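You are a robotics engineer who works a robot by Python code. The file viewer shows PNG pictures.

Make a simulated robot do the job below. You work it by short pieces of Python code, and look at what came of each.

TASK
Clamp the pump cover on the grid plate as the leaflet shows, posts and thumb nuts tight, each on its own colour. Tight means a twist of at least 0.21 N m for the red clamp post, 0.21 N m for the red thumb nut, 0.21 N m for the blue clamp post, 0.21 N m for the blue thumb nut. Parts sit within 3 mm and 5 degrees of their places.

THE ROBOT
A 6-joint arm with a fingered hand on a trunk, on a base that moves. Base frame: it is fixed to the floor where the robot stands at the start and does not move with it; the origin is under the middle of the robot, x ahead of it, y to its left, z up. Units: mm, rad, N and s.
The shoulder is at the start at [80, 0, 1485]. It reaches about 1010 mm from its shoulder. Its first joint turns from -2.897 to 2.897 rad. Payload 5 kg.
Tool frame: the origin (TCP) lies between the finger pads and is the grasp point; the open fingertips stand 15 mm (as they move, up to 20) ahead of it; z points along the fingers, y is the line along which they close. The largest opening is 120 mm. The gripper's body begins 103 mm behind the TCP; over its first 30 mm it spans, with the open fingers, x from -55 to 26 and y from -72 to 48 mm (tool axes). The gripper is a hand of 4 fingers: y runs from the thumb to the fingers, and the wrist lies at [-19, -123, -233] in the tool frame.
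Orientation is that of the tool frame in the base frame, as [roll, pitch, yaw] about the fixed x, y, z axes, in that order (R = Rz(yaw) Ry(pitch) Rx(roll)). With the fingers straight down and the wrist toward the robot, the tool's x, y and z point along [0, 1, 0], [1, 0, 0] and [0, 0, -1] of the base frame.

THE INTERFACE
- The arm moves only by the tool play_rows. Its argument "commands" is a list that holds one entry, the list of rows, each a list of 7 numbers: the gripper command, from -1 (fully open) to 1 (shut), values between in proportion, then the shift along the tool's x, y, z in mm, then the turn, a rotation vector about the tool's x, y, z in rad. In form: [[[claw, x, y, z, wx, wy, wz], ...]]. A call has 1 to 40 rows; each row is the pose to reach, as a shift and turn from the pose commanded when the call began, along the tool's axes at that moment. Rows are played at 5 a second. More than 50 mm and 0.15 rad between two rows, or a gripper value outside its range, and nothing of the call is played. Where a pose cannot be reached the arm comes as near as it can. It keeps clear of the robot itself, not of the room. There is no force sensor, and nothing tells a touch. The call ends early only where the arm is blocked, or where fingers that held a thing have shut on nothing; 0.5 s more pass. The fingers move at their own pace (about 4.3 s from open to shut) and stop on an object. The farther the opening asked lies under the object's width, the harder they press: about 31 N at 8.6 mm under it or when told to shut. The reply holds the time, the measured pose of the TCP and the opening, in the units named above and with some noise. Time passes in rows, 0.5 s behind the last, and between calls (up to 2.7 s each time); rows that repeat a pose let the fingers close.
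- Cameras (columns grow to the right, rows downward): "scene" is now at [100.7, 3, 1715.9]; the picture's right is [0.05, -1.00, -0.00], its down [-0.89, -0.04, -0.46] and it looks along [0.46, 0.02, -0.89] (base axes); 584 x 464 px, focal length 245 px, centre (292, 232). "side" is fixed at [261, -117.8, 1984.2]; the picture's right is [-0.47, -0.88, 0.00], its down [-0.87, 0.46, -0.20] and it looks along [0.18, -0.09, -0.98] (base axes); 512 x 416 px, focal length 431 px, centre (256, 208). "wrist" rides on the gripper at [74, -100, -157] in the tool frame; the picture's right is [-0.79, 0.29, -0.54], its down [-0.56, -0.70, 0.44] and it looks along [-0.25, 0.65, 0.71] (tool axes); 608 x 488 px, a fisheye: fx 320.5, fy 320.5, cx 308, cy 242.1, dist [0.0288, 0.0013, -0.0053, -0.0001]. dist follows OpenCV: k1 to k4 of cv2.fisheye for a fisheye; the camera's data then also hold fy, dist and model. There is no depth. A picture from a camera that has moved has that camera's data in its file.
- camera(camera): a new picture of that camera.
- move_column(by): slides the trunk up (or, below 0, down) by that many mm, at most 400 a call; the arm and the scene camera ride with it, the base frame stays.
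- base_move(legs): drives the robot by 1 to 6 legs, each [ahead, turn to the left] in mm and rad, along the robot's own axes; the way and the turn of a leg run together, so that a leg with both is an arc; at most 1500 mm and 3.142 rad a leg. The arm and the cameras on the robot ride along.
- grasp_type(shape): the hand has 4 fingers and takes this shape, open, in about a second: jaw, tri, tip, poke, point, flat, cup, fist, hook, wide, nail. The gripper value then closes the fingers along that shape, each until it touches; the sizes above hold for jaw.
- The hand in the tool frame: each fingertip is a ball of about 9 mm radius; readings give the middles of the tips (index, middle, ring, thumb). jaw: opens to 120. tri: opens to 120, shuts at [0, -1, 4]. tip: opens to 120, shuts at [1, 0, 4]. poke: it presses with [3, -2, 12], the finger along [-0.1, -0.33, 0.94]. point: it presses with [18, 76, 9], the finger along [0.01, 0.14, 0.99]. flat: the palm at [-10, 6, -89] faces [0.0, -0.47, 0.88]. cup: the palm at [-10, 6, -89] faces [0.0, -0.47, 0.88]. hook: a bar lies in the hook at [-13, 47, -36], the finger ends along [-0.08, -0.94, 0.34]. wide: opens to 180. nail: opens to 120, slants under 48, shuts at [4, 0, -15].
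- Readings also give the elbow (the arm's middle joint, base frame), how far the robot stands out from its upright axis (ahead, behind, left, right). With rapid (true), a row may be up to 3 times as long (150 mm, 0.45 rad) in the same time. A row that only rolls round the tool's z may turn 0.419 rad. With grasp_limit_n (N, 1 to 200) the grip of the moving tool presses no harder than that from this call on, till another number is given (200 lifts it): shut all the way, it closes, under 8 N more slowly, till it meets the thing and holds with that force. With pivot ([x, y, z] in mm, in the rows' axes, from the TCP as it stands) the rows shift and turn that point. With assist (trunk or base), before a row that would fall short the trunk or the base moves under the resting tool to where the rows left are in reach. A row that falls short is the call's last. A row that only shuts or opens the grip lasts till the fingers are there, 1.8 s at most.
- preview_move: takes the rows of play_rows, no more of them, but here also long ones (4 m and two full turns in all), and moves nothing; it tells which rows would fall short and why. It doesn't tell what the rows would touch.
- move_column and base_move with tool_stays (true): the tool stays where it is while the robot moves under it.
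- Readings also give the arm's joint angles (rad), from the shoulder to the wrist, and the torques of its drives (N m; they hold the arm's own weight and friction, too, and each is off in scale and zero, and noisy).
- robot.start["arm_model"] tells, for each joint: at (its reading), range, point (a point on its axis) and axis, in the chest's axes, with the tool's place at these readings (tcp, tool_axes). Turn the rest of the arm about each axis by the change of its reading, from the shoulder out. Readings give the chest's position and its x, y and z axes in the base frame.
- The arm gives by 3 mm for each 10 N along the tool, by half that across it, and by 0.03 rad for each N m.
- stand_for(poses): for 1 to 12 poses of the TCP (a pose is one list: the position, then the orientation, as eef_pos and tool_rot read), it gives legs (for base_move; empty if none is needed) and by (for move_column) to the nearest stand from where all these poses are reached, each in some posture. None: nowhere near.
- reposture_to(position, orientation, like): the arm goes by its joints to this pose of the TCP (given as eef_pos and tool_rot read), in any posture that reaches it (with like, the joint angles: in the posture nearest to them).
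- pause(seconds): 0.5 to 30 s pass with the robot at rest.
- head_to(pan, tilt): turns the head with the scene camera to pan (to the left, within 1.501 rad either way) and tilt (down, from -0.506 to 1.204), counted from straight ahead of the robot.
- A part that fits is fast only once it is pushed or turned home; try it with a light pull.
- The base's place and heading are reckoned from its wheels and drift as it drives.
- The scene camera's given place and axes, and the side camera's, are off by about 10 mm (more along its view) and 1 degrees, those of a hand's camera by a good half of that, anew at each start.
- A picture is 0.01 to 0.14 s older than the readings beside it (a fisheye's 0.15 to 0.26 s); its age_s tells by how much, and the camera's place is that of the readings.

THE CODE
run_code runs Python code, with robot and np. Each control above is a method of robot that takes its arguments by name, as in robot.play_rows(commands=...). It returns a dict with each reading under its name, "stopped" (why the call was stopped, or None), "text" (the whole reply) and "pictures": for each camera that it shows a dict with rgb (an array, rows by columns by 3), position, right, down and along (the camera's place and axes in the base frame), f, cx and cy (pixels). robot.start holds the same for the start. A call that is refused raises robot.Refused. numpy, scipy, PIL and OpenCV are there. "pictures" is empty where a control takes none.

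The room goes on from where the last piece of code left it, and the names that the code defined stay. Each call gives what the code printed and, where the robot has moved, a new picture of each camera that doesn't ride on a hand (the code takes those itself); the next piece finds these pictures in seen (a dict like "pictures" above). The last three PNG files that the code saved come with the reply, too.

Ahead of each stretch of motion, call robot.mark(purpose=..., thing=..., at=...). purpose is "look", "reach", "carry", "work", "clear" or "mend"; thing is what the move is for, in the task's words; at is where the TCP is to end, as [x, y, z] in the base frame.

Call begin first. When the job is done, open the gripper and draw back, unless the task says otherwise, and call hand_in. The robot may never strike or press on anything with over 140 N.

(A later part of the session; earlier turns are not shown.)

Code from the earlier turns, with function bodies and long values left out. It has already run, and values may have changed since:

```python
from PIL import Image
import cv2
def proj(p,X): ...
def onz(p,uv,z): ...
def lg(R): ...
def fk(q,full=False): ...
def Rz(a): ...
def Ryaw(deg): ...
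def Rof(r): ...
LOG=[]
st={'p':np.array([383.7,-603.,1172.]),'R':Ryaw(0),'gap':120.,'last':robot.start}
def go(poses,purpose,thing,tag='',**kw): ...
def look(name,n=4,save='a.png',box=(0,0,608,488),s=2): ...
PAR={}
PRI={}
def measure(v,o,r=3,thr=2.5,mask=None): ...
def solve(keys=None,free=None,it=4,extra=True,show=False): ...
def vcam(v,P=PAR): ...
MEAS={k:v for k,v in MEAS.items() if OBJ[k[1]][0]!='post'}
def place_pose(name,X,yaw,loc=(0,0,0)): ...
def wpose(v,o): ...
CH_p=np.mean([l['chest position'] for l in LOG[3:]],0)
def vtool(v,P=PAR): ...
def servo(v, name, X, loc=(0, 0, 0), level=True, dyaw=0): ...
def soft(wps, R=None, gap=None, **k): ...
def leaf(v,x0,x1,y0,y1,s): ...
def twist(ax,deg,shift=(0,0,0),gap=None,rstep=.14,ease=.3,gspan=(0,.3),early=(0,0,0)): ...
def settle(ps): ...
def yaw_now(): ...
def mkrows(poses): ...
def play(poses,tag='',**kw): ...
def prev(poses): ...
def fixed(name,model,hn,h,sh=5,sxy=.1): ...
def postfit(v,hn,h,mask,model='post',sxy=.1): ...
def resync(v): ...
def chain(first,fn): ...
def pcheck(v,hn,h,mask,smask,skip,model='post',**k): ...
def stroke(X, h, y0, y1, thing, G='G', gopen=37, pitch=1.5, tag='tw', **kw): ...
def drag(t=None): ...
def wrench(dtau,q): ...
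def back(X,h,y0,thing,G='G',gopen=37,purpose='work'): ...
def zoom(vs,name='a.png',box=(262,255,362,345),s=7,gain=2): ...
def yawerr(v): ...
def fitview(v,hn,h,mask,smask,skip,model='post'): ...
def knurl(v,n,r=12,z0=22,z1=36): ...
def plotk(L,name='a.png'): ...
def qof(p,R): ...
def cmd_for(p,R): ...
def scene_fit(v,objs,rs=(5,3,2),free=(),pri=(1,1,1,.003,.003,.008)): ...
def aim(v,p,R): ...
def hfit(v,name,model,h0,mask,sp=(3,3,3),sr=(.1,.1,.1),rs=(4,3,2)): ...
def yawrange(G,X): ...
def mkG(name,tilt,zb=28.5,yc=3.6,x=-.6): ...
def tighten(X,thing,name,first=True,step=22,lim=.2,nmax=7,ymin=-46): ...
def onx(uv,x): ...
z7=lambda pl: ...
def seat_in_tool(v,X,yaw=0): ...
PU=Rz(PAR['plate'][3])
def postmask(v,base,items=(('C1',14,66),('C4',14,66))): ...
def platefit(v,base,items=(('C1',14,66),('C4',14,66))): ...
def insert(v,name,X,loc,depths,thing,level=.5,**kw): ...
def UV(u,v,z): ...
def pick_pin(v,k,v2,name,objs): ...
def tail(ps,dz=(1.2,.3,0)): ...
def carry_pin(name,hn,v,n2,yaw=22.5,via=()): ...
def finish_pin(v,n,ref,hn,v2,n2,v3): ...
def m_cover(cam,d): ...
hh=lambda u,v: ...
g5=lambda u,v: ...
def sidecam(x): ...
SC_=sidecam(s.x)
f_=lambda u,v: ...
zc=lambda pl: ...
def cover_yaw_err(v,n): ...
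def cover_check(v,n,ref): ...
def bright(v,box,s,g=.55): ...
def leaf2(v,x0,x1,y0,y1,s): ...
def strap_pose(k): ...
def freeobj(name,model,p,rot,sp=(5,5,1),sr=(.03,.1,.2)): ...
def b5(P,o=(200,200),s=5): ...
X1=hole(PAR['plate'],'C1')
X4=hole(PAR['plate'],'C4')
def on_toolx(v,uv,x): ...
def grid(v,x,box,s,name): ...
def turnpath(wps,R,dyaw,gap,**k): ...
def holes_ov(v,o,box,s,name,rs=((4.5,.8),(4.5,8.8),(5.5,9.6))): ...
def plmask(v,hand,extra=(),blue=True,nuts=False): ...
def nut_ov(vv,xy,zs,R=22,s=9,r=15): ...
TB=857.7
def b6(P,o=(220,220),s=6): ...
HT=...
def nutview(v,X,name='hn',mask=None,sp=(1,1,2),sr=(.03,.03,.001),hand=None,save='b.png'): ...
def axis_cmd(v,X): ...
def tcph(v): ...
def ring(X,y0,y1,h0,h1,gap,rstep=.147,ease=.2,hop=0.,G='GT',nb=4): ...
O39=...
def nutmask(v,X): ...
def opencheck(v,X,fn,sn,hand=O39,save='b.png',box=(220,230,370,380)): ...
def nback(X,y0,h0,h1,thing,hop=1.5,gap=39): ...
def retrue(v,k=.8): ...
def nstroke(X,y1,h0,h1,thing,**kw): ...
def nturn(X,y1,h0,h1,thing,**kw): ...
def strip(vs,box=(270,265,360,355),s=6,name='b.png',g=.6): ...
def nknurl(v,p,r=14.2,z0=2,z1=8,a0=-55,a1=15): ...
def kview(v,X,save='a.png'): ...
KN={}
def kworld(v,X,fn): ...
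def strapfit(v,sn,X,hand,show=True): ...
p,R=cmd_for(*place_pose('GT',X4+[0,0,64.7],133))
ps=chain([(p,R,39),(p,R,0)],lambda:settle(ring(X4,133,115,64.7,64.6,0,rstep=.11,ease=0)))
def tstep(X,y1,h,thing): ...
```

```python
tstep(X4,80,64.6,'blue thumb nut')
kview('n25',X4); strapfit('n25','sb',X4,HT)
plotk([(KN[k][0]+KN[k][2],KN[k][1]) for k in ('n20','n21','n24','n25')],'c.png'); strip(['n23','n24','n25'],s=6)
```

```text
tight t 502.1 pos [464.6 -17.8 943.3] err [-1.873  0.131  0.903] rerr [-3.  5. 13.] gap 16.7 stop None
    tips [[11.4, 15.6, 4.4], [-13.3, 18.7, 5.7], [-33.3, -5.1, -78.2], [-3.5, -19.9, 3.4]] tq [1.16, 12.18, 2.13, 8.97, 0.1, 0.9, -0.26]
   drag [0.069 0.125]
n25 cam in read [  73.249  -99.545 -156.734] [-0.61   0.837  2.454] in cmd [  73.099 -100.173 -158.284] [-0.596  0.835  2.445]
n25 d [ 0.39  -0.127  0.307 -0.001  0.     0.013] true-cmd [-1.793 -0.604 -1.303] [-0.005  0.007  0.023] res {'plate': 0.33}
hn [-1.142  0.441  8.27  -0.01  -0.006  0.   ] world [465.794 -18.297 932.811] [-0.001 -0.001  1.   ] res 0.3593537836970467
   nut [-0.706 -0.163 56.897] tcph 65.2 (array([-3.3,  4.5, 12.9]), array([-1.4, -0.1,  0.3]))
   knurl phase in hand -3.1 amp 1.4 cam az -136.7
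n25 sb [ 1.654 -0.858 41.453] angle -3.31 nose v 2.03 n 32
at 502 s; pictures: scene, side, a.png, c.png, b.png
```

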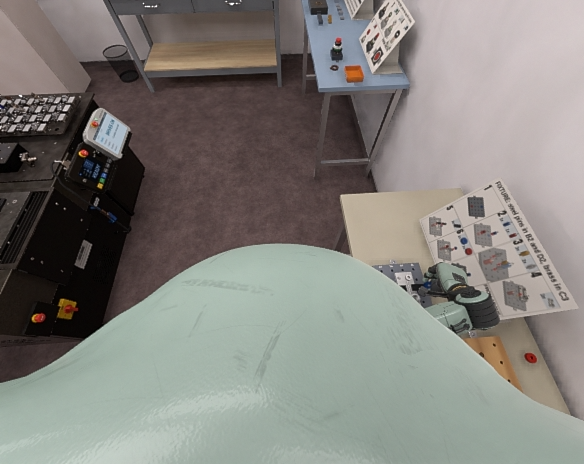

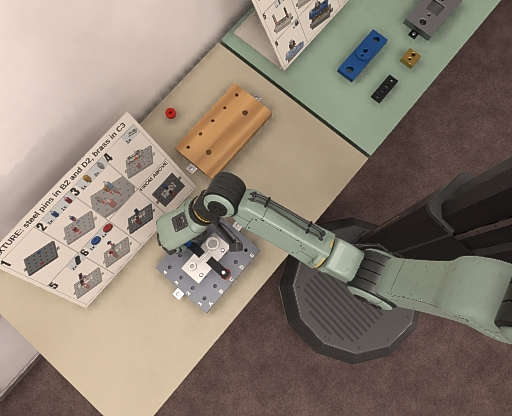

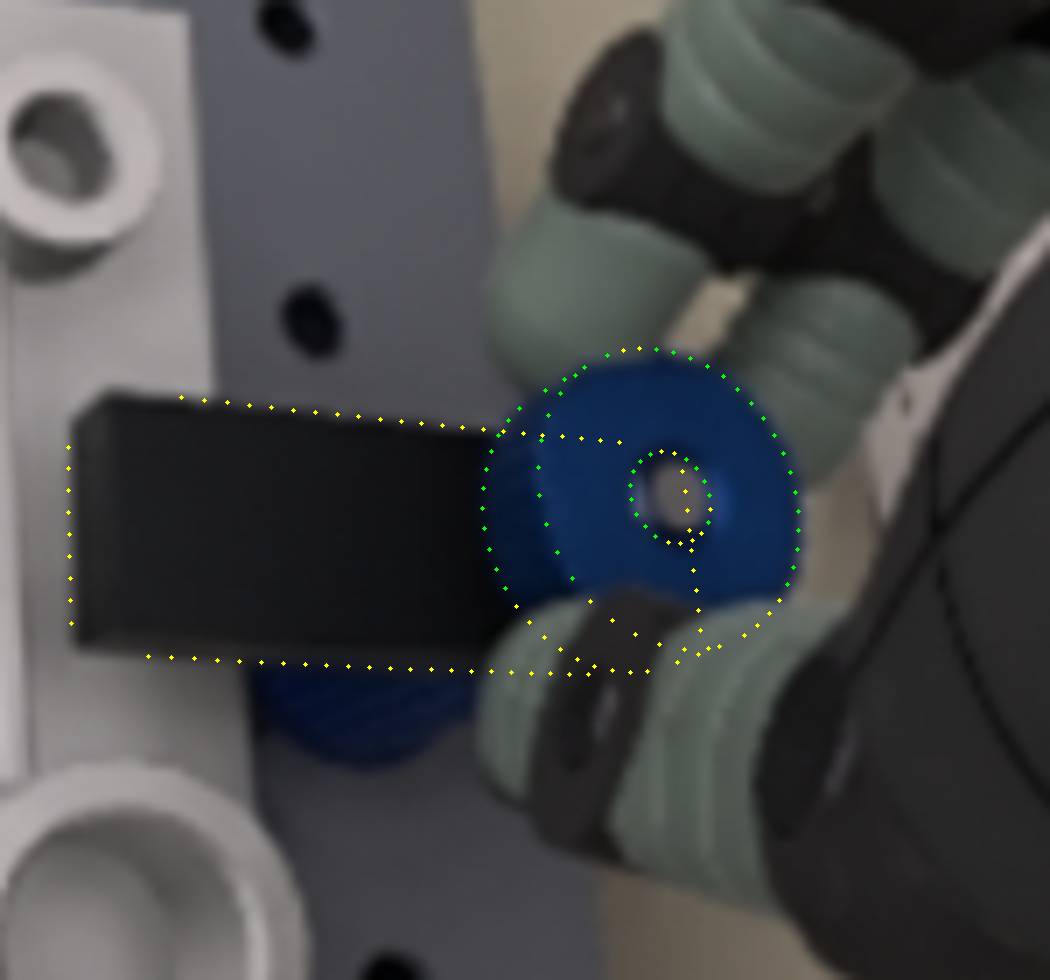

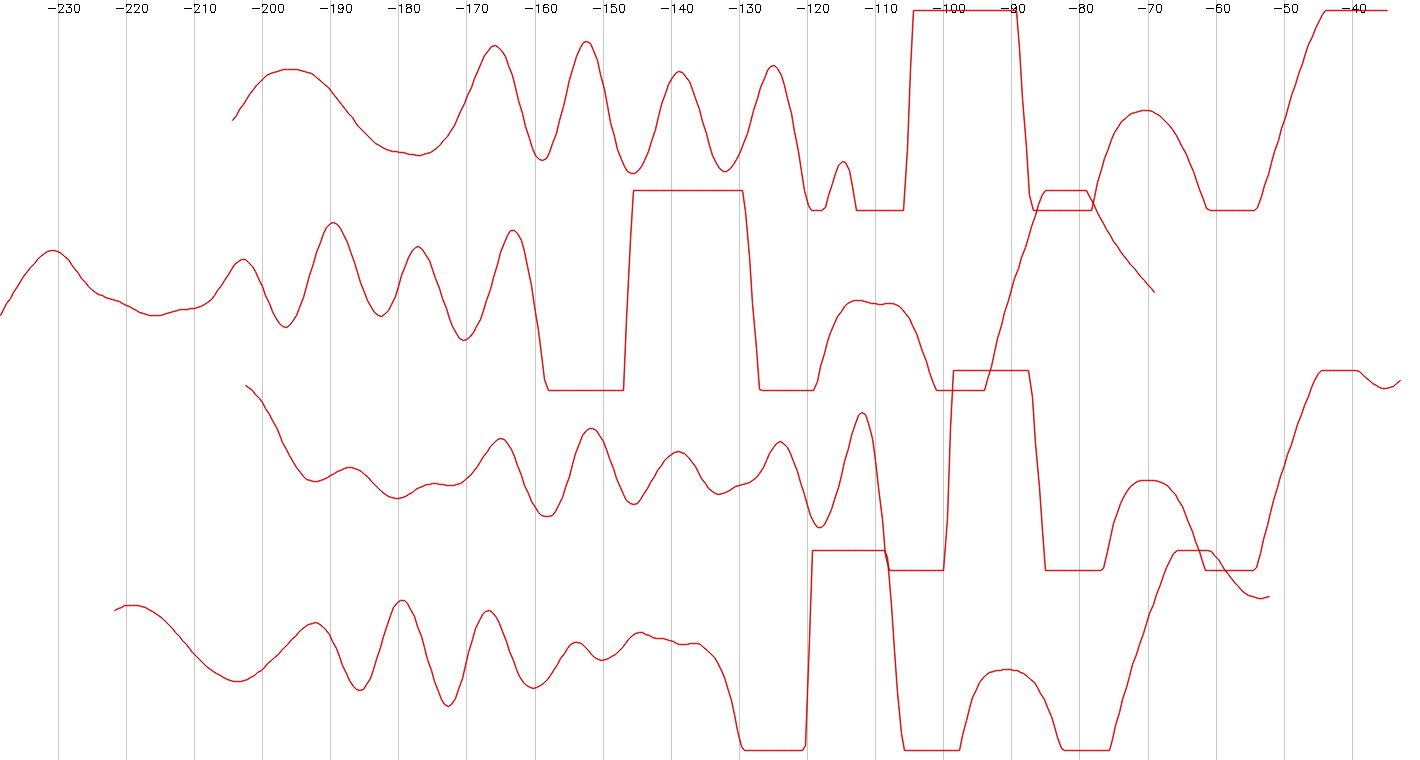

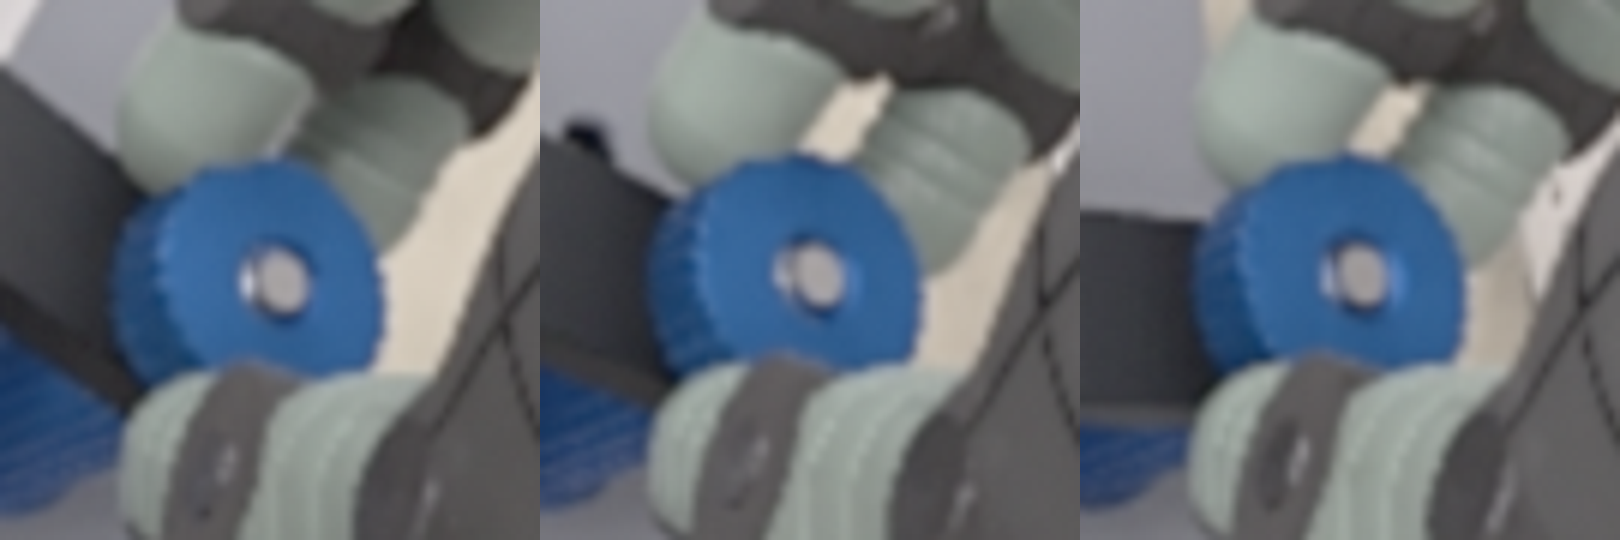

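```python
rows=[]
for l in LOG:
    if l['t']<40: continue
    q=np.array(l['joint angles']); p,R,pts,axs=fk(q,True); c=p+R@np.array([0,0,4.])
    Jv=np.cross(axs,c-pts)/1000; A=np.c_[Jv,axs[:,2]][3:]   # tau = Jv F + az Mz
    n=np.linalg.svd(A[:,:3].T)[2][-1]; s=np.linalg.svd(A[:,:3].T)[1][-1]; n=n/(n@A[:,3])
    tq=np.array(l['joint torques'])[4:]
    ye=lg(Rof(l['tool_rot'])@l['cmd_R'].T)[2]*1000
    rows.append((l['tag'],l['t'],np.degrees(np.arctan2(l['cmd_R'][1,1],l['cmd_R'][0,1])),n@tq,n,n@A[:,:3],tq,ye))
for r_ in rows:
    if r_[0][:2] in('tw','ti','t1','t3','t5','ba','cl'): print('%-7s %6.1f yaw %4.0f  Mz %6.2f'%r_[:4],r_[4].round(2),r_[5].round(3),r_[6],'lag %.0f'%r_[7])
```

```text
back1     45.4 yaw  152  Mz   0.48 [-0.02 -0.22 -1.2 ] [-0. -0.  0.] [ 1.55 -0.72 -0.3 ] lag 26
tw3       53.6 yaw  -80  Mz   0.70 [-0.22  0.07 -1.27] [-0. -0. -0.] [-2.35 -0.74 -0.19] lag -0
twback    61.7 yaw  158  Mz   0.24 [-0.04 -0.21 -1.2 ] [-0. -0.  0.] [ 1.12 -0.57 -0.14] lag 8
tw        70.5 yaw  -80  Mz   0.71 [-0.22  0.07 -1.26] [-0. -0. -0.] [-1.26 -0.27 -0.36] lag 3
twback    78.6 yaw  158  Mz   0.42 [-0.04 -0.21 -1.2 ] [-0. -0.  0.] [ 1.35 -0.7  -0.28] lag 3
tw        87.3 yaw  -80  Mz   0.61 [-0.22  0.07 -1.26] [-0. -0. -0.] [-1.88 -0.46 -0.18] lag -1
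twback    95.3 yaw  158  Mz   0.33 [-0.04 -0.21 -1.2 ] [-0. -0.  0.] [ 1.2  -0.61 -0.21] lag 3
tw       104.1 yaw  -80  Mz   0.64 [-0.22  0.07 -1.26] [-0. -0. -0.] [-2.48 -0.23 -0.09] lag 2
twback   112.1 yaw  158  Mz   0.50 [-0.05 -0.21 -1.2 ] [-0. -0.  0.] [ 1.34 -0.7  -0.34] lag -1
tw       121.0 yaw  -80  Mz   0.66 [-0.22  0.07 -1.26] [-0. -0. -0.] [-2.14 -0.49 -0.18] lag 0
twback   129.2 yaw  158  Mz   0.46 [-0.04 -0.21 -1.2 ] [-0. -0.  0.] [ 1.03 -0.85 -0.27] lag 3
tw       134.5 yaw   40  Mz  -0.07 [ 0.24  0.11 -1.34] [-0.  0.  0.] [-4.36  0.1  -0.72] lag 8
back     137.8 yaw  115  Mz   0.55 [ 0.1  -0.19 -1.19] [-0. -0.  0.] [ 1.71 -0.04 -0.31] lag 4
close    140.1 yaw  115  Mz   0.77 [ 0.1  -0.19 -1.19] [-0. -0.  0.] [ 2.81  0.08 -0.43] lag 4
t16      141.3 yaw   99  Mz   0.58 [ 0.15 -0.16 -1.21] [-0. -0.  0.] [ 2.22  1.42 -0.41] lag 11
t32      142.3 yaw   83  Mz   0.23 [ 0.19 -0.12 -1.25] [-0.  0.  0.] [ 1.58  2.19 -0.15] lag 15
t53      143.6 yaw   62  Mz   0.15 [ 0.26 -0.03 -1.32] [-0.  0.  0.] [-2.59  1.   -0.63] lag 9
tw1      161.4 yaw  -40  Mz   0.56 [-0.13  0.18 -1.22] [-0. -0. -0.] [-1.59  0.46 -0.22] lag -1
twback   168.2 yaw  157  Mz   0.49 [ 0.01 -0.22 -1.17] [-0. -0.  0.] [ 1.33 -0.54 -0.31] lag 3
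tw       176.1 yaw  -46  Mz   0.72 [-0.16  0.16 -1.24] [-0. -0. -0.] [-2.14 -0.91 -0.43] lag -0
twback   183.1 yaw  157  Mz   0.47 [ 0.01 -0.22 -1.18] [-0. -0.  0.] [ 1.25 -0.63 -0.27] lag 3
tw       190.5 yaw  -46  Mz   0.58 [-0.16  0.16 -1.24] [-0. -0. -0.] [-1.69 -1.12 -0.4 ] lag 4
twback   197.5 yaw  157  Mz   0.35 [ 0.01 -0.22 -1.18] [-0. -0.  0.] [ 1.3  -0.57 -0.18] lag 2
tw       204.8 yaw  -46  Mz   0.61 [-0.16  0.16 -1.25] [-0. -0. -0.] [-1.13 -1.31 -0.52] lag -1
twback   212.0 yaw  157  Mz   0.39 [ 0.01 -0.22 -1.18] [-0. -0.  0.] [ 1.45 -0.3  -0.27] lag -2
tw       219.4 yaw  -46  Mz   0.59 [-0.16  0.16 -1.24] [-0. -0. -0.] [-1.7  -1.45 -0.45] lag -0
twback   226.7 yaw  157  Mz   0.52 [ 0.01 -0.22 -1.17] [-0. -0.  0.] [ 1.24 -0.46 -0.35] lag 2
tw       233.8 yaw  -46  Mz   0.39 [-0.16  0.16 -1.25] [-0. -0. -0.] [-1.4  -1.21 -0.29] lag -0
twback   240.9 yaw  157  Mz   0.43 [ 0.01 -0.22 -1.18] [-0. -0.  0.] [ 1.27 -0.47 -0.27] lag -0
tw       248.1 yaw  -46  Mz   0.63 [-0.16  0.16 -1.25] [-0. -0. -0.] [-2.   -1.62 -0.46] lag 6
back     254.5 yaw  125  Mz   0.76 [ 0.1  -0.2  -1.16] [-0. -0.  0.] [ 1.8   0.04 -0.51] lag 2
tight    257.6 yaw  103  Mz   0.53 [ 0.15 -0.16 -1.2 ] [-0. -0.  0.] [ 1.93  1.61 -0.42] lag 1
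tight    258.9 yaw   81  Mz   0.23 [ 0.21 -0.1  -1.26] [-0.  0.  0.] [ 0.75  2.22 -0.23] lag 13
tight    259.7 yaw   66  Mz  -0.04 [ 0.25 -0.03 -1.3 ] [-0.  0.  0.] [-0.9   2.53 -0.19] lag 19
tight    260.9 yaw   47  Mz   0.08 [ 0.24  0.11 -1.33] [-0.  0.  0.] [-4.06  0.31 -0.76] lag 5
tw0      385.6 yaw  127  Mz   0.53 [ 0.09 -0.19 -1.09] [-0. -0.  0.] [ 1.33  0.11 -0.4 ] lag 3
tw1      390.8 yaw  -56  Mz   0.63 [-0.14  0.16 -1.16] [-0. -0. -0.] [-0.88 -0.51 -0.51] lag 4
back     398.5 yaw  168  Mz   0.41 [-0.05 -0.2  -1.13] [-0. -0.  0.] [ 0.91 -0.56 -0.3 ] lag 1
tw       406.2 yaw  -58  Mz   0.57 [-0.15  0.15 -1.17] [-0. -0. -0.] [-1.19 -0.33 -0.38] lag 0
back     413.9 yaw  168  Mz   0.47 [-0.05 -0.2  -1.13] [-0. -0.  0.] [ 0.98 -0.54 -0.36] lag 2
tw       420.7 yaw  -58  Mz   0.58 [-0.15  0.15 -1.16] [-0. -0. -0.] [-1.24 -0.46 -0.4 ] lag 3
back     428.5 yaw  168  Mz   0.31 [-0.05 -0.2  -1.13] [-0. -0.  0.] [ 1.06 -0.56 -0.22] lag -1
tw       435.3 yaw  -58  Mz   0.44 [-0.15  0.15 -1.17] [-0. -0. -0.] [-0.64 -0.91 -0.42] lag 3
back     443.0 yaw  168  Mz   0.56 [-0.05 -0.2  -1.13] [-0. -0.  0.] [ 1.01 -0.75 -0.4 ] lag 1
tw       450.1 yaw  -58  Mz   0.68 [-0.15  0.15 -1.17] [-0. -0. -0.] [-1.56 -0.85 -0.5 ] lag -2
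back     457.8 yaw  168  Mz   0.47 [-0.05 -0.2  -1.13] [-0. -0.  0.] [ 0.93 -0.82 -0.31] lag 2
tw       464.6 yaw  -58  Mz   0.42 [-0.15  0.15 -1.17] [-0. -0. -0.] [-0.55 -0.86 -0.4 ] lag -8
back     472.2 yaw  168  Mz   0.40 [-0.05 -0.2  -1.13] [-0. -0.  0.] [ 0.97 -0.79 -0.25] lag -2
tw       477.1 yaw   20  Mz   0.23 [ 0.12  0.17 -1.15] [ 0. -0. -0.] [-1.23  0.63 -0.24] lag -3
tw       478.7 yaw  -22  Mz   0.44 [-0.03  0.2  -1.11] [-0. -0. -0.] [-1.7  -0.13 -0.37] lag 0
tw       480.6 yaw  -58  Mz   0.46 [-0.15  0.15 -1.17] [-0. -0. -0.] [-0.85 -0.82 -0.39] lag -6
back     488.4 yaw  168  Mz   0.55 [-0.05 -0.2  -1.13] [-0. -0.  0.] [ 1.08 -0.62 -0.42] lag -2
tw       490.4 yaw  132  Mz   0.62 [ 0.07 -0.19 -1.09] [-0. -0.  0.] [ 1.28 -0.02 -0.48] lag 2
tw       491.9 yaw   99  Mz   0.64 [ 0.16 -0.13 -1.12] [-0. -0.  0.] [ 1.41  0.49 -0.43] lag 3
tw       493.5 yaw   65  Mz   0.45 [ 0.21 -0.01 -1.17] [-0.  0.  0.] [-0.03  1.11 -0.4 ] lag -0
back     497.1 yaw  133  Mz   0.44 [ 0.07 -0.19 -1.1 ] [-0. -0.  0.] [ 1.41 -0.02 -0.31] lag -2
tight    499.8 yaw  115  Mz   0.28 [ 0.12 -0.17 -1.1 ] [-0. -0.  0.] [ 0.96  0.57 -0.24] lag 3
tight    500.8 yaw   99  Mz   0.33 [ 0.15 -0.13 -1.12] [-0. -0.  0.] [ 1.23  0.8  -0.22] lag 5
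tight    502.1 yaw   80  Mz   0.25 [ 0.19 -0.08 -1.15] [-0.  0.  0.] [ 0.1   0.9  -0.26] lag 13
at 502 s; pictures: none, as the robot has not moved
```

```python
tstep(X4,69.5,64.6,'blue thumb nut')
kview('n26',X4); strapfit('n26','sb',X4,HT)
def mz(l=None):
    l=LOG[-1] if l is None else l
    p,R,pts,axs=fk(np.array(l['joint angles']),True); c=p+R@np.array([0,0,4.]); A=np.c_[np.cross(axs,c-pts)/1000,axs[:,2]][3:]
    n=np.linalg.svd(A[:,:3].T)[2][-1]; n=n/(n@A[:,3]); return round(n@np.array(l['joint torques'])[4:],2)
print(mz())
plotk([(KN[k][0]+KN[k][2],KN[k][1]) for k in ('n21','n24','n25','n26')],'c.png')
print([(l['tag'],round(np.degrees(np.arctan2(l['cmd_R'][1,1],l['cmd_R'][0,1]))),mz(l)) for l in LOG if 312<l['t']<386])
```

```text
tight t 502.8 pos [463.6 -17.2 942.6] err [-2.811  0.598  0.211] rerr [-5.  1. 21.] gap 16.6 stop None
    tips [[12.3, 13.8, 3.9], [-12.3, 19.9, 5.0], [-33.3, -5.1, -78.2], [3.8, -19.2, 3.1]] tq [1.45, 12.06, 2.56, 9.45, -1.04, 1.44, -0.34]
   drag [-0.105  0.243]
n26 cam in read [  73.596  -99.043 -158.1  ] [-0.611  0.838  2.454] in cmd [  74.504 -100.104 -158.787] [-0.598  0.833  2.436]
n26 d [ 0.508 -0.158  0.36  -0.     0.     0.034] true-cmd [-2.677  0.134 -1.171] [-0.006  0.003  0.052] res {'plate': 0.4}
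hn [-2.39  -0.041  8.5   -0.004 -0.007  0.   ] world [465.96  -18.456 932.711] [-0.001 -0.001  1.   ] res 0.48688901347970887
   nut [-0.612 -0.373 56.797] tcph 65.3 (array([-5.8,  0.4, 20.5]), array([-2.4,  0.6,  0.3]))
   knurl phase in hand 4.3 amp 3.5 cam az -146.6
n26 sb [ 1.677 -1.189 41.412] angle -3.94 nose v 2.25 n 29
0.12
[('mid', 112, np.float64(0.49)), ('near', 113, np.float64(0.43)), ('near2', 111, np.float64(0.46)), ('ins', 111, np.float64(0.46)), ('ins2', 111, np.float64(0.37)), ('hov', 112, np.float64(0.58)), ('grip', 112, np.float64(0.24)), ('lift', 112, np.float64(0.54)), ('nail', 112, np.float64(0.44)), ('hov', 88, np.float64(0.5)), ('grip', 86, np.float64(0.52)), ('lift', 86, np.float64(0.46)), ('carry', 111, np.float64(0.52)), ('ins', 111, np.float64(0.46)), ('seat', 111, np.float64(0.71)), ('rel', 111, np.float64(0.36)), ('hov', -68, np.float64(0.38)), ('grip', -68, np.float64(0.64)), ('lift', -68, np.float64(0.54)), ('carry', 109, np.float64(0.54)), ('ins', 110, np.float64(0.6)), ('seat', 110, np.float64(0.51)), ('rel', 110, np.float64(0.5)), ('tri', 110, np.float64(0.7)), ('hov', 108, np.float64(0.6)), ('grip', 108, np.float64(0.72)), ('lift', 108, np.float64(0.53)), ('carry', 152, np.float64(0.37)), ('ins', 152, np.float64(0.49)), ('tw0', 127, np.float64(0.53))]
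at 503 s; pictures: scene, side, a.png, c.png
```

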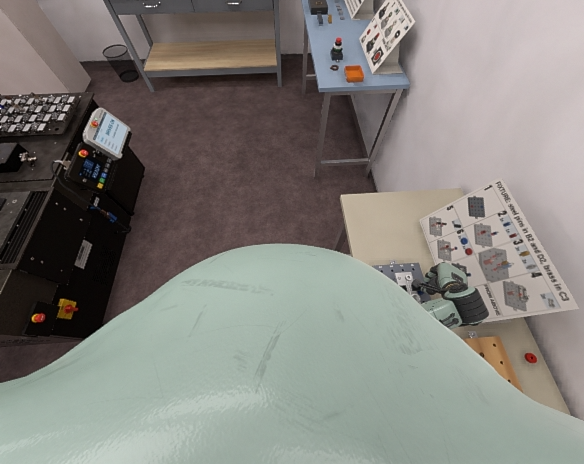

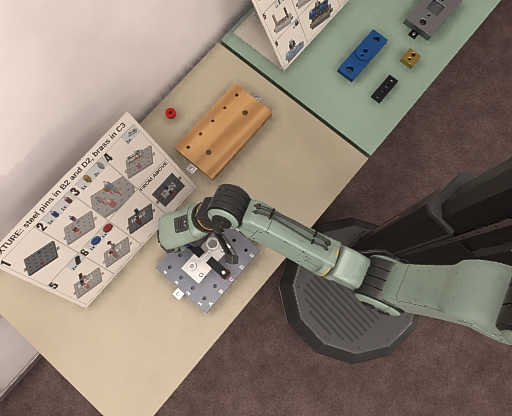

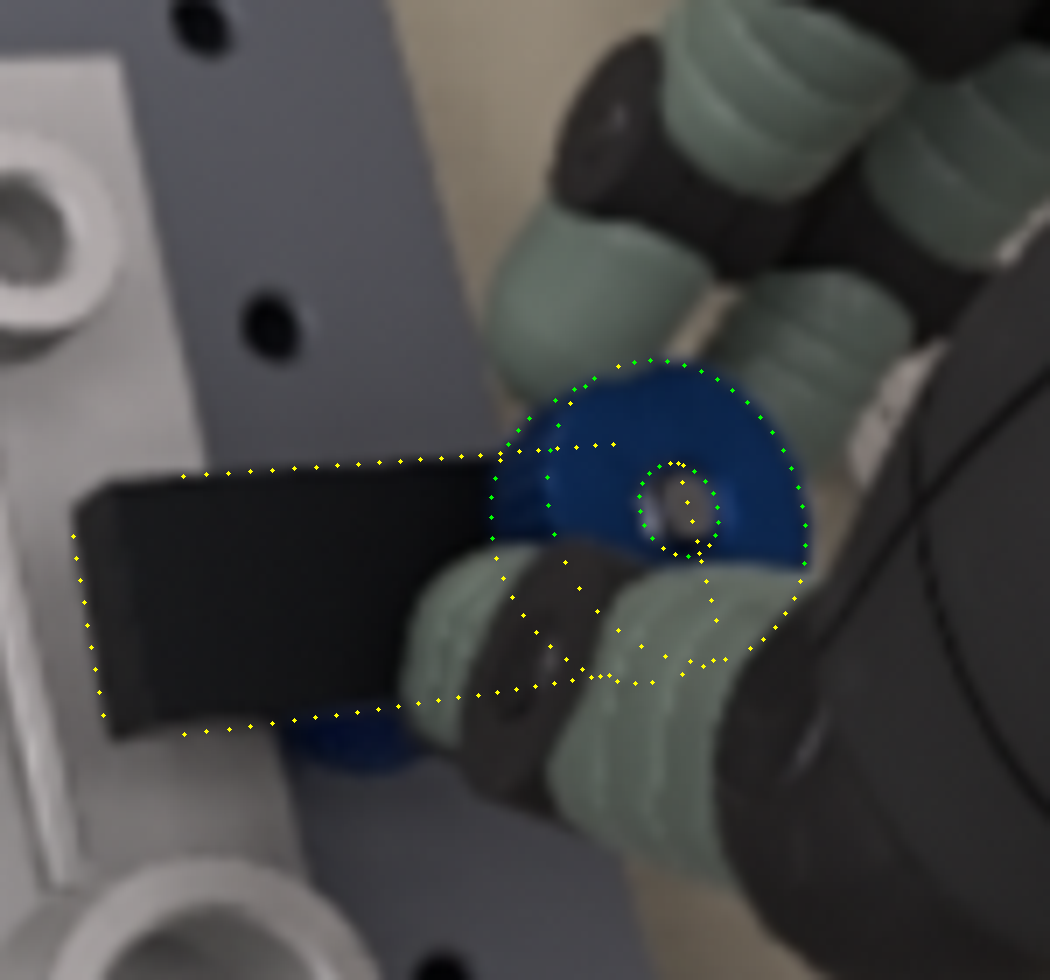

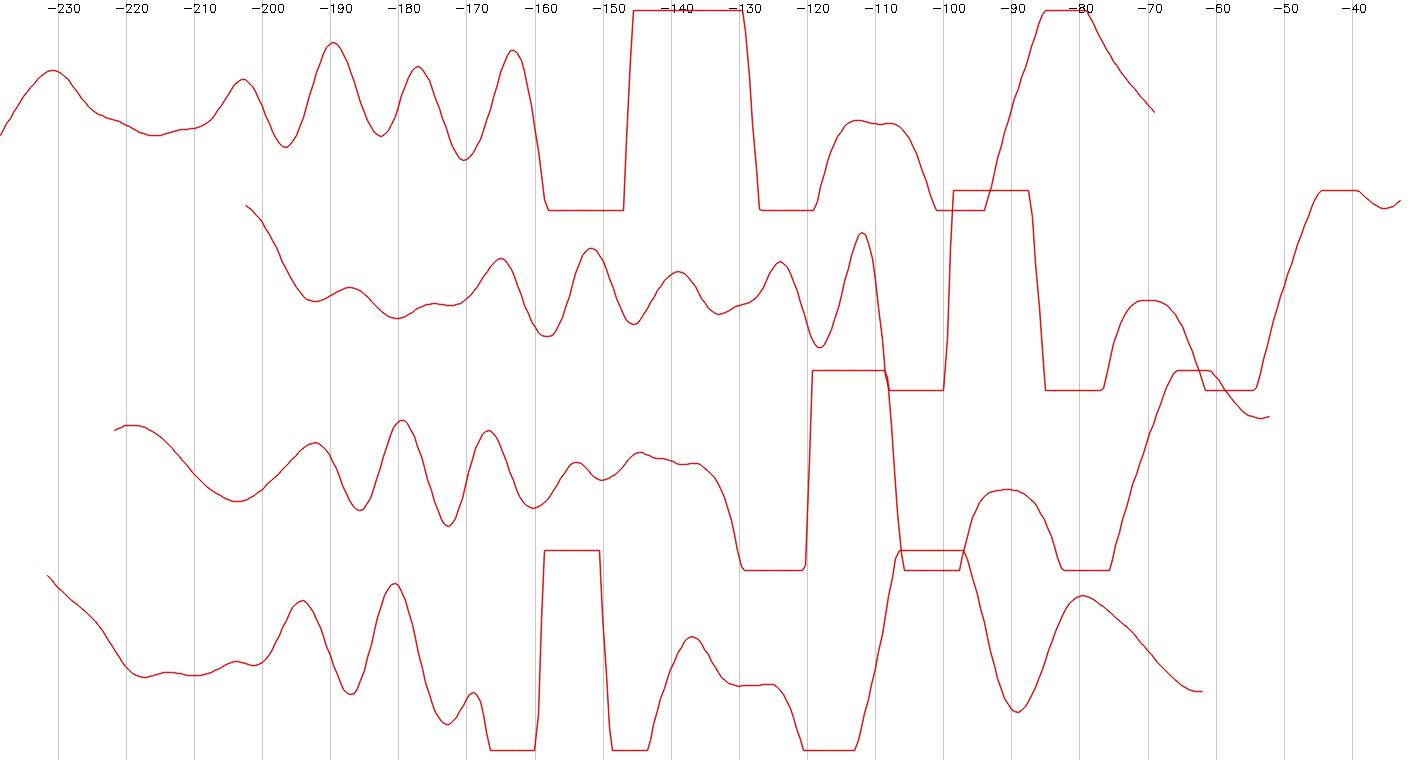

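```python
p0=st['p'].copy(); R0=st['R'].copy()
ps=chain([(p0,Rz(.02)@R0,42)],lambda:soft([p0+[0,0,22],p0+UV(6,-10,36)],Ryaw(62),42,n=4,rspan=(.3,1)))
r=go(ps,'clear','blue thumb nut','rel')
v='n27'; look(v,8,save='a.png'); opencheck(v,X4,'fb','sb',box=(180,250,330,400)); print(yawerr(v))
strapfit(v,'sb',X4,O39); strapfit(v,'sr',X1,O39)
```

```text
rel t 504.4 pos [475.2 -26.4 977.9] err [-0.526 -1.586 -0.489] rerr [-9.  4.  0.] gap 42.3 stop None
    tips [[11.8, 30.3, 5.2], [-11.5, 30.7, 4.8], [-33.3, -8.7, -66.5], [0.0, -31.9, 2.6]] tq [-0.44, 12.68, 2.49, 8.36, 0.55, 0.92, -0.54]
n27 cam in read [  74.257  -99.285 -157.529] [-0.611  0.841  2.452] in cmd [  74.126  -99.424 -157.911] [-0.608  0.828  2.454]
n27 d [ 0.432  0.27   0.635  0.001  0.001 -0.   ] true-cmd [-0.667 -1.304 -1.768] [-0.008  0.006 -0.002] res {'plate': 0.28}
nut [-0.105 -0.249 56.546] in tool [11.423  3.336 44.153] tcph 100.7 tilt [-0.006 -0.008] | strap [ 1.609 -0.644 41.394] -2.8
(array([-8.4,  2.6,  0.2]), array([-0.5, -1.4, -0.6]))
n27 sb [ 1.638 -0.663 41.375] angle -2.84 nose v 1.81 n 38
n27 sr [-0.739 -0.068 41.252] angle -0.55 nose v -0.54 n 34
at 504 s; pictures: scene, side, a.png, b.png
```

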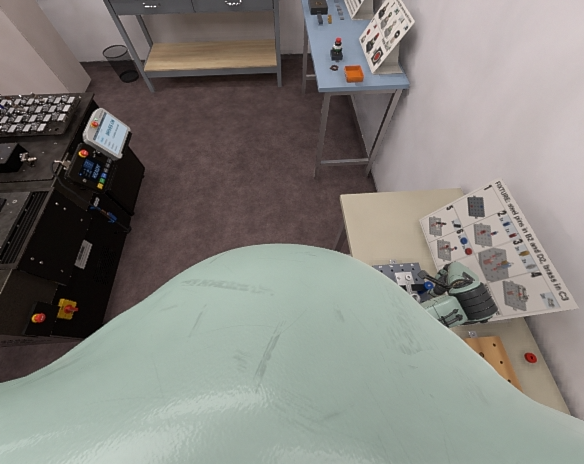

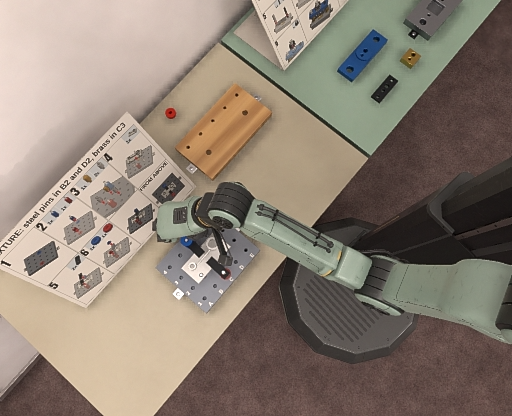

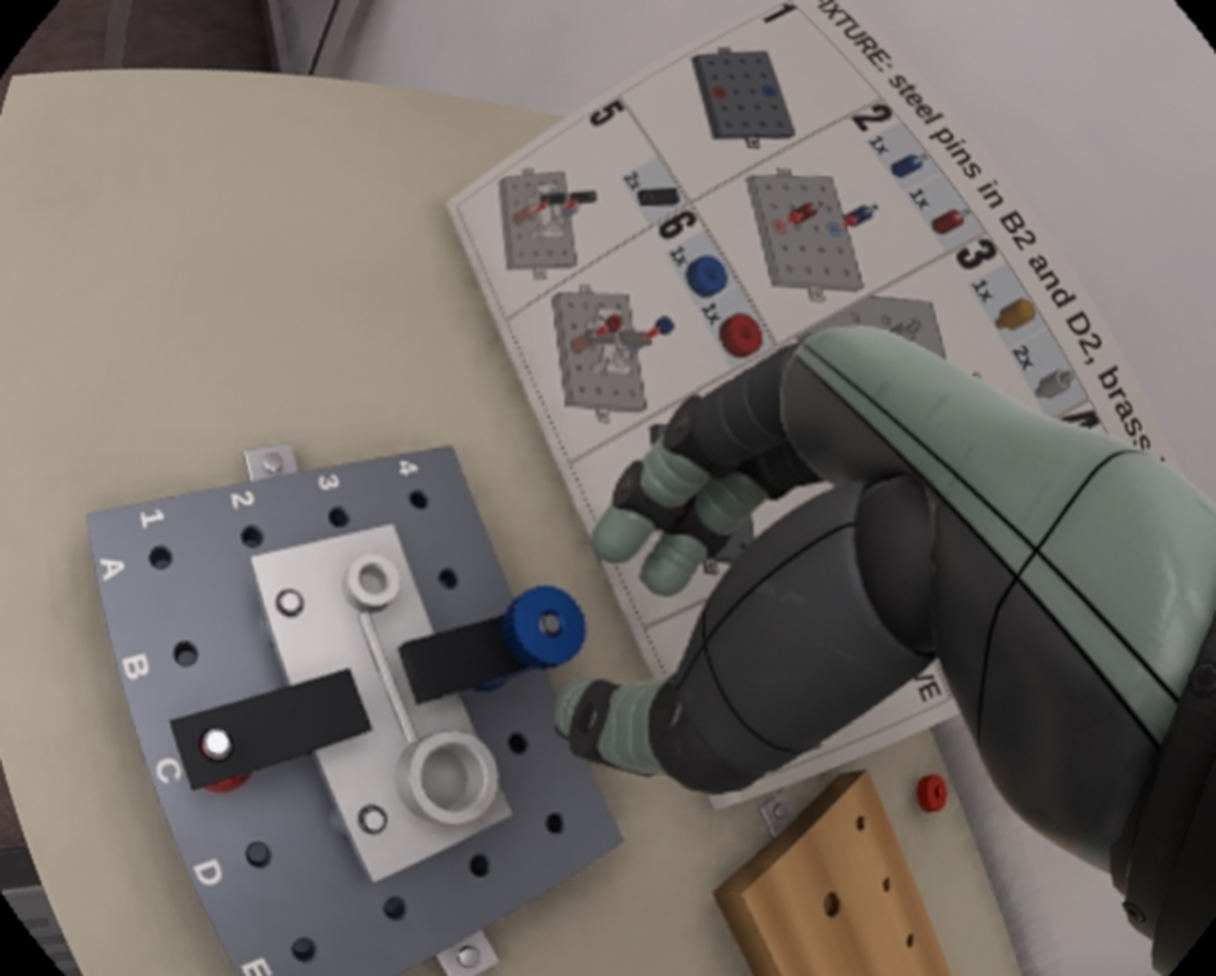

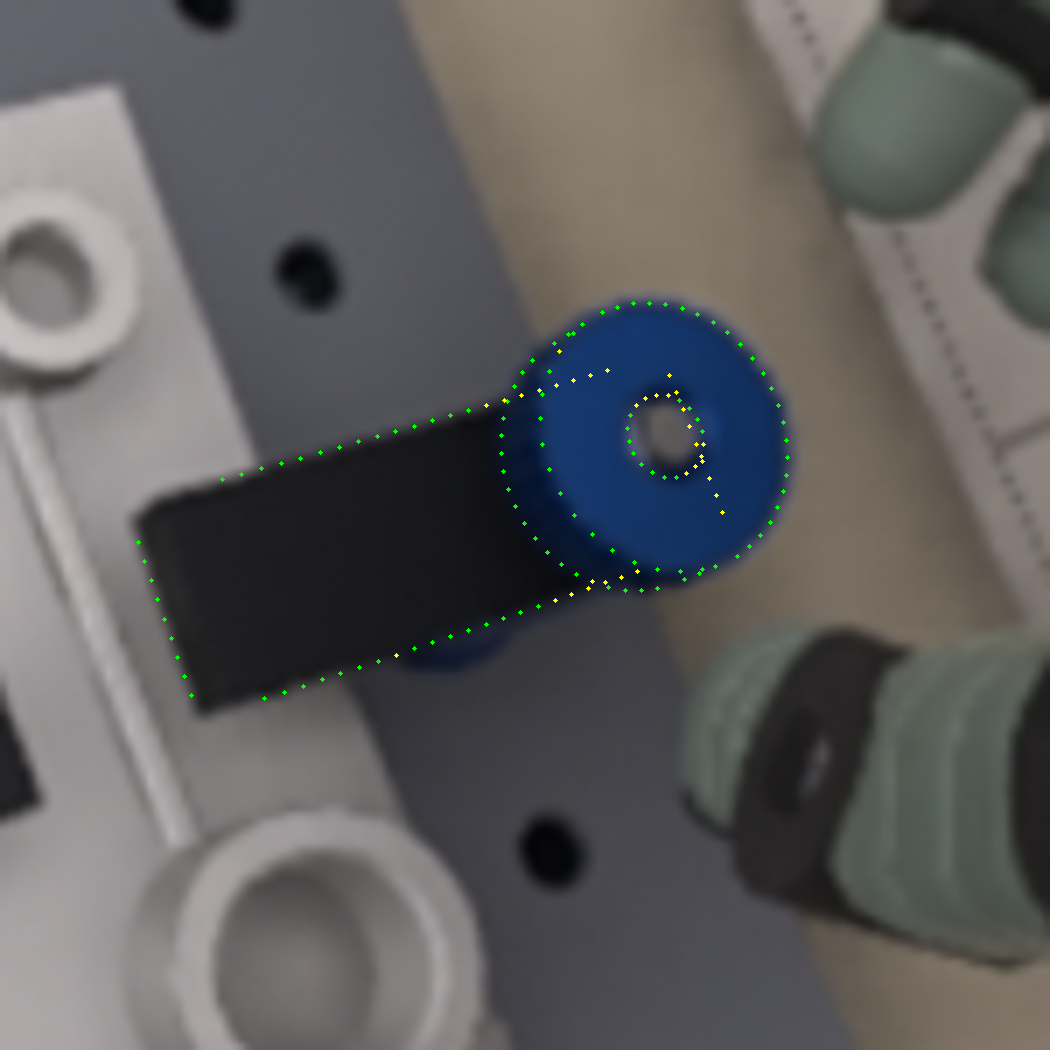

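```python
retrue('n27',.8)
for vv,px in (('s1e',(895,800)),('s1e',(893,740)),('s1e',(885,900)),('s2a',(0,343)),('s2a',(150,220)),('s2a',(272,149)),('n27',(965,815))):
    print(vv,PU.T@onz(vcam(vv),(px[0]/2,px[1]/2),857.7))
print('nut',PU.T@np.r_[PAR['rnut'],0],onz(SC_,(150+125/6,70+260/6),868), onz(vcam('n27'),(932/2,793/2),866.5))
# the wall's foot seen from the plate
for px in [(312,72),(335,10)]: print(PU.T@onz(vcam('n27'),(px[0]/2,px[1]/2),0))
for nm,px in [('DIP',(628,487)),('PIP',(680,425))]: print(nm,on_toolx('n27',(px[0]/2,px[1]/2),21))
keepCH=CH_p.copy()
for dz in (0,-40,-60,-80,-100):
    CH_p=keepCH+[0,0,dz]
    print(dz,[(y,round(qof(*place_pose('GN',np.r_[PAR['rnut'],TB],y))[0][3],2),qof(*place_pose('GN',np.r_[PAR['rnut'],TB],y))[1]) for y in (30,38,45,60)],yawrange('GT',X1+[0,0,70]))
CH_p=keepCH+[0,0,31]; print(yawrange('GT',X1+[0,0,70]),yawrange('GT',X1+[0,0,86]))
CH_p=keepCH
print(prev([(*cmd_for(*place_pose('GN',np.r_[PAR['rnut'],TB],38)),42)]))
print(robot.preview_move(commands=[mkrows([(*cmd_for(*place_pose('GN',np.r_[PAR['rnut'],TB],38)),42)])])['text'])
```

```text
s1e [ 769.001 -375.75   857.7  ]
s1e [ 763.448 -338.04   857.7  ]
s1e [ 767.658 -436.788  857.7  ]
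s2a [ 765.403 -525.093  857.7  ]
s2a [ 766.685 -605.112  857.7  ]
s2a [ 763.7   -679.518  857.7  ]
n27 [ 764.039 -479.208  857.7  ]
nut [ 715.726 -425.734    0.   ] [ 822.592 -126.192  868.   ] [ 823.367 -125.971  866.5  ]
[ 893.325 1693.257    0.   ]
[1049.414 2184.146    0.   ]
DIP [ 21.     38.383 -10.387]
PIP [ 21.     53.291 -33.014]
0 [(30, np.float64(0.4), False), (38, np.float64(0.4), False), (45, np.float64(0.4), False), (60, np.float64(0.4), False)] (-35, 145, 37)
-40 [(30, np.float64(-0.04), False), (38, np.float64(-0.07), False), (45, np.float64(0.24), False), (60, np.float64(-0.04), False)] (-25, 135, 33)
-60 [(30, np.float64(0.47), True), (38, np.float64(0.23), False), (45, np.float64(0.24), False), (60, np.float64(0.15), False)] (-20, 130, 31)
-80 [(30, np.float64(0.62), True), (38, np.float64(0.52), True), (45, np.float64(0.31), True), (60, np.float64(-0.07), False)] (-15, 125, 29)
-100 [(30, np.float64(0.73), True), (38, np.float64(0.65), True), (45, np.float64(0.53), True), (60, np.float64(0.39), False)] (-10, 120, 27)
(-45, 155, 41) (-40, 150, 39)
would fall short: row 1 (row 1: the arm is stretched; short by 40.0 mm and 0.035 rad; the last pose is in reach with the trunk moved by -200.0 mm; with assist the robot looks for a place from which the rows are in reach)
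would fall short: row 1 (row 1: the arm is stretched; short by 40.0 mm and 0.035 rad; the last pose is in reach with the trunk moved by -200.0 mm; with assist the robot looks for a place from which the rows are in reach)
fingertips at the last pose, as now bent (base frame): [[839.0, -98.0, 871.0], [854.0, -115.0, 871.0], [837.0, -157.0, 941.0], [798.0, -145.0, 872.0]]
at 504 s; pictures: scene, side
```

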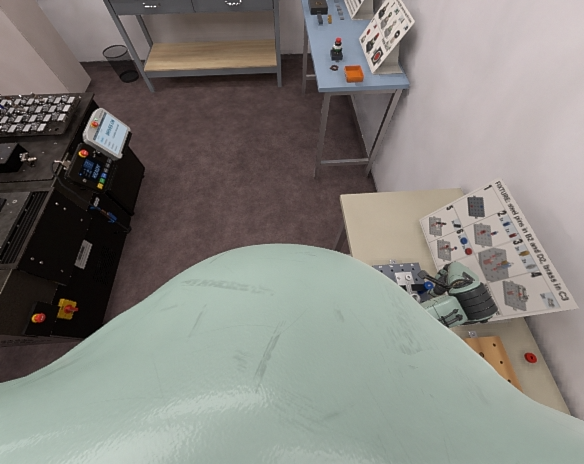

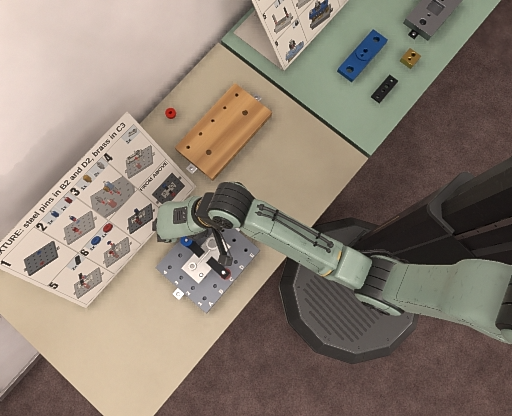

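```python
def wall_ov(v,box,s,name,us=(765,785,805),zs_=(0,)):
    im=bright(v,box,s); c=vcam(v)
    for u,col in zip(us,[(255,0,0),(0,255,0),(0,128,255)]):
        for z in zs_:
            for q in (proj(c,np.array([UV(u,w,z) for w in np.arange(200,2600,60.)]))-box[:2])*s: cv2.circle(im,tuple(int(k) for k in q),2,col,-1)
    for q in (proj(c,np.array([UV(765,w,857.7) for w in np.arange(-700,300,20.)]))-box[:2])*s: cv2.circle(im,tuple(int(k) for k in q),2,(255,255,0),-1)
    Image.fromarray(im).save(name)
wall_ov('n1',(300,50,480,230),6,'a.png'); wall_ov('n27',(100,0,300,80),6,'b.png'); wall_ov('s2d',(290,20,450,170),7,'c.png')
```

```text
at 504 s; pictures: a.png, b.png, c.png
```

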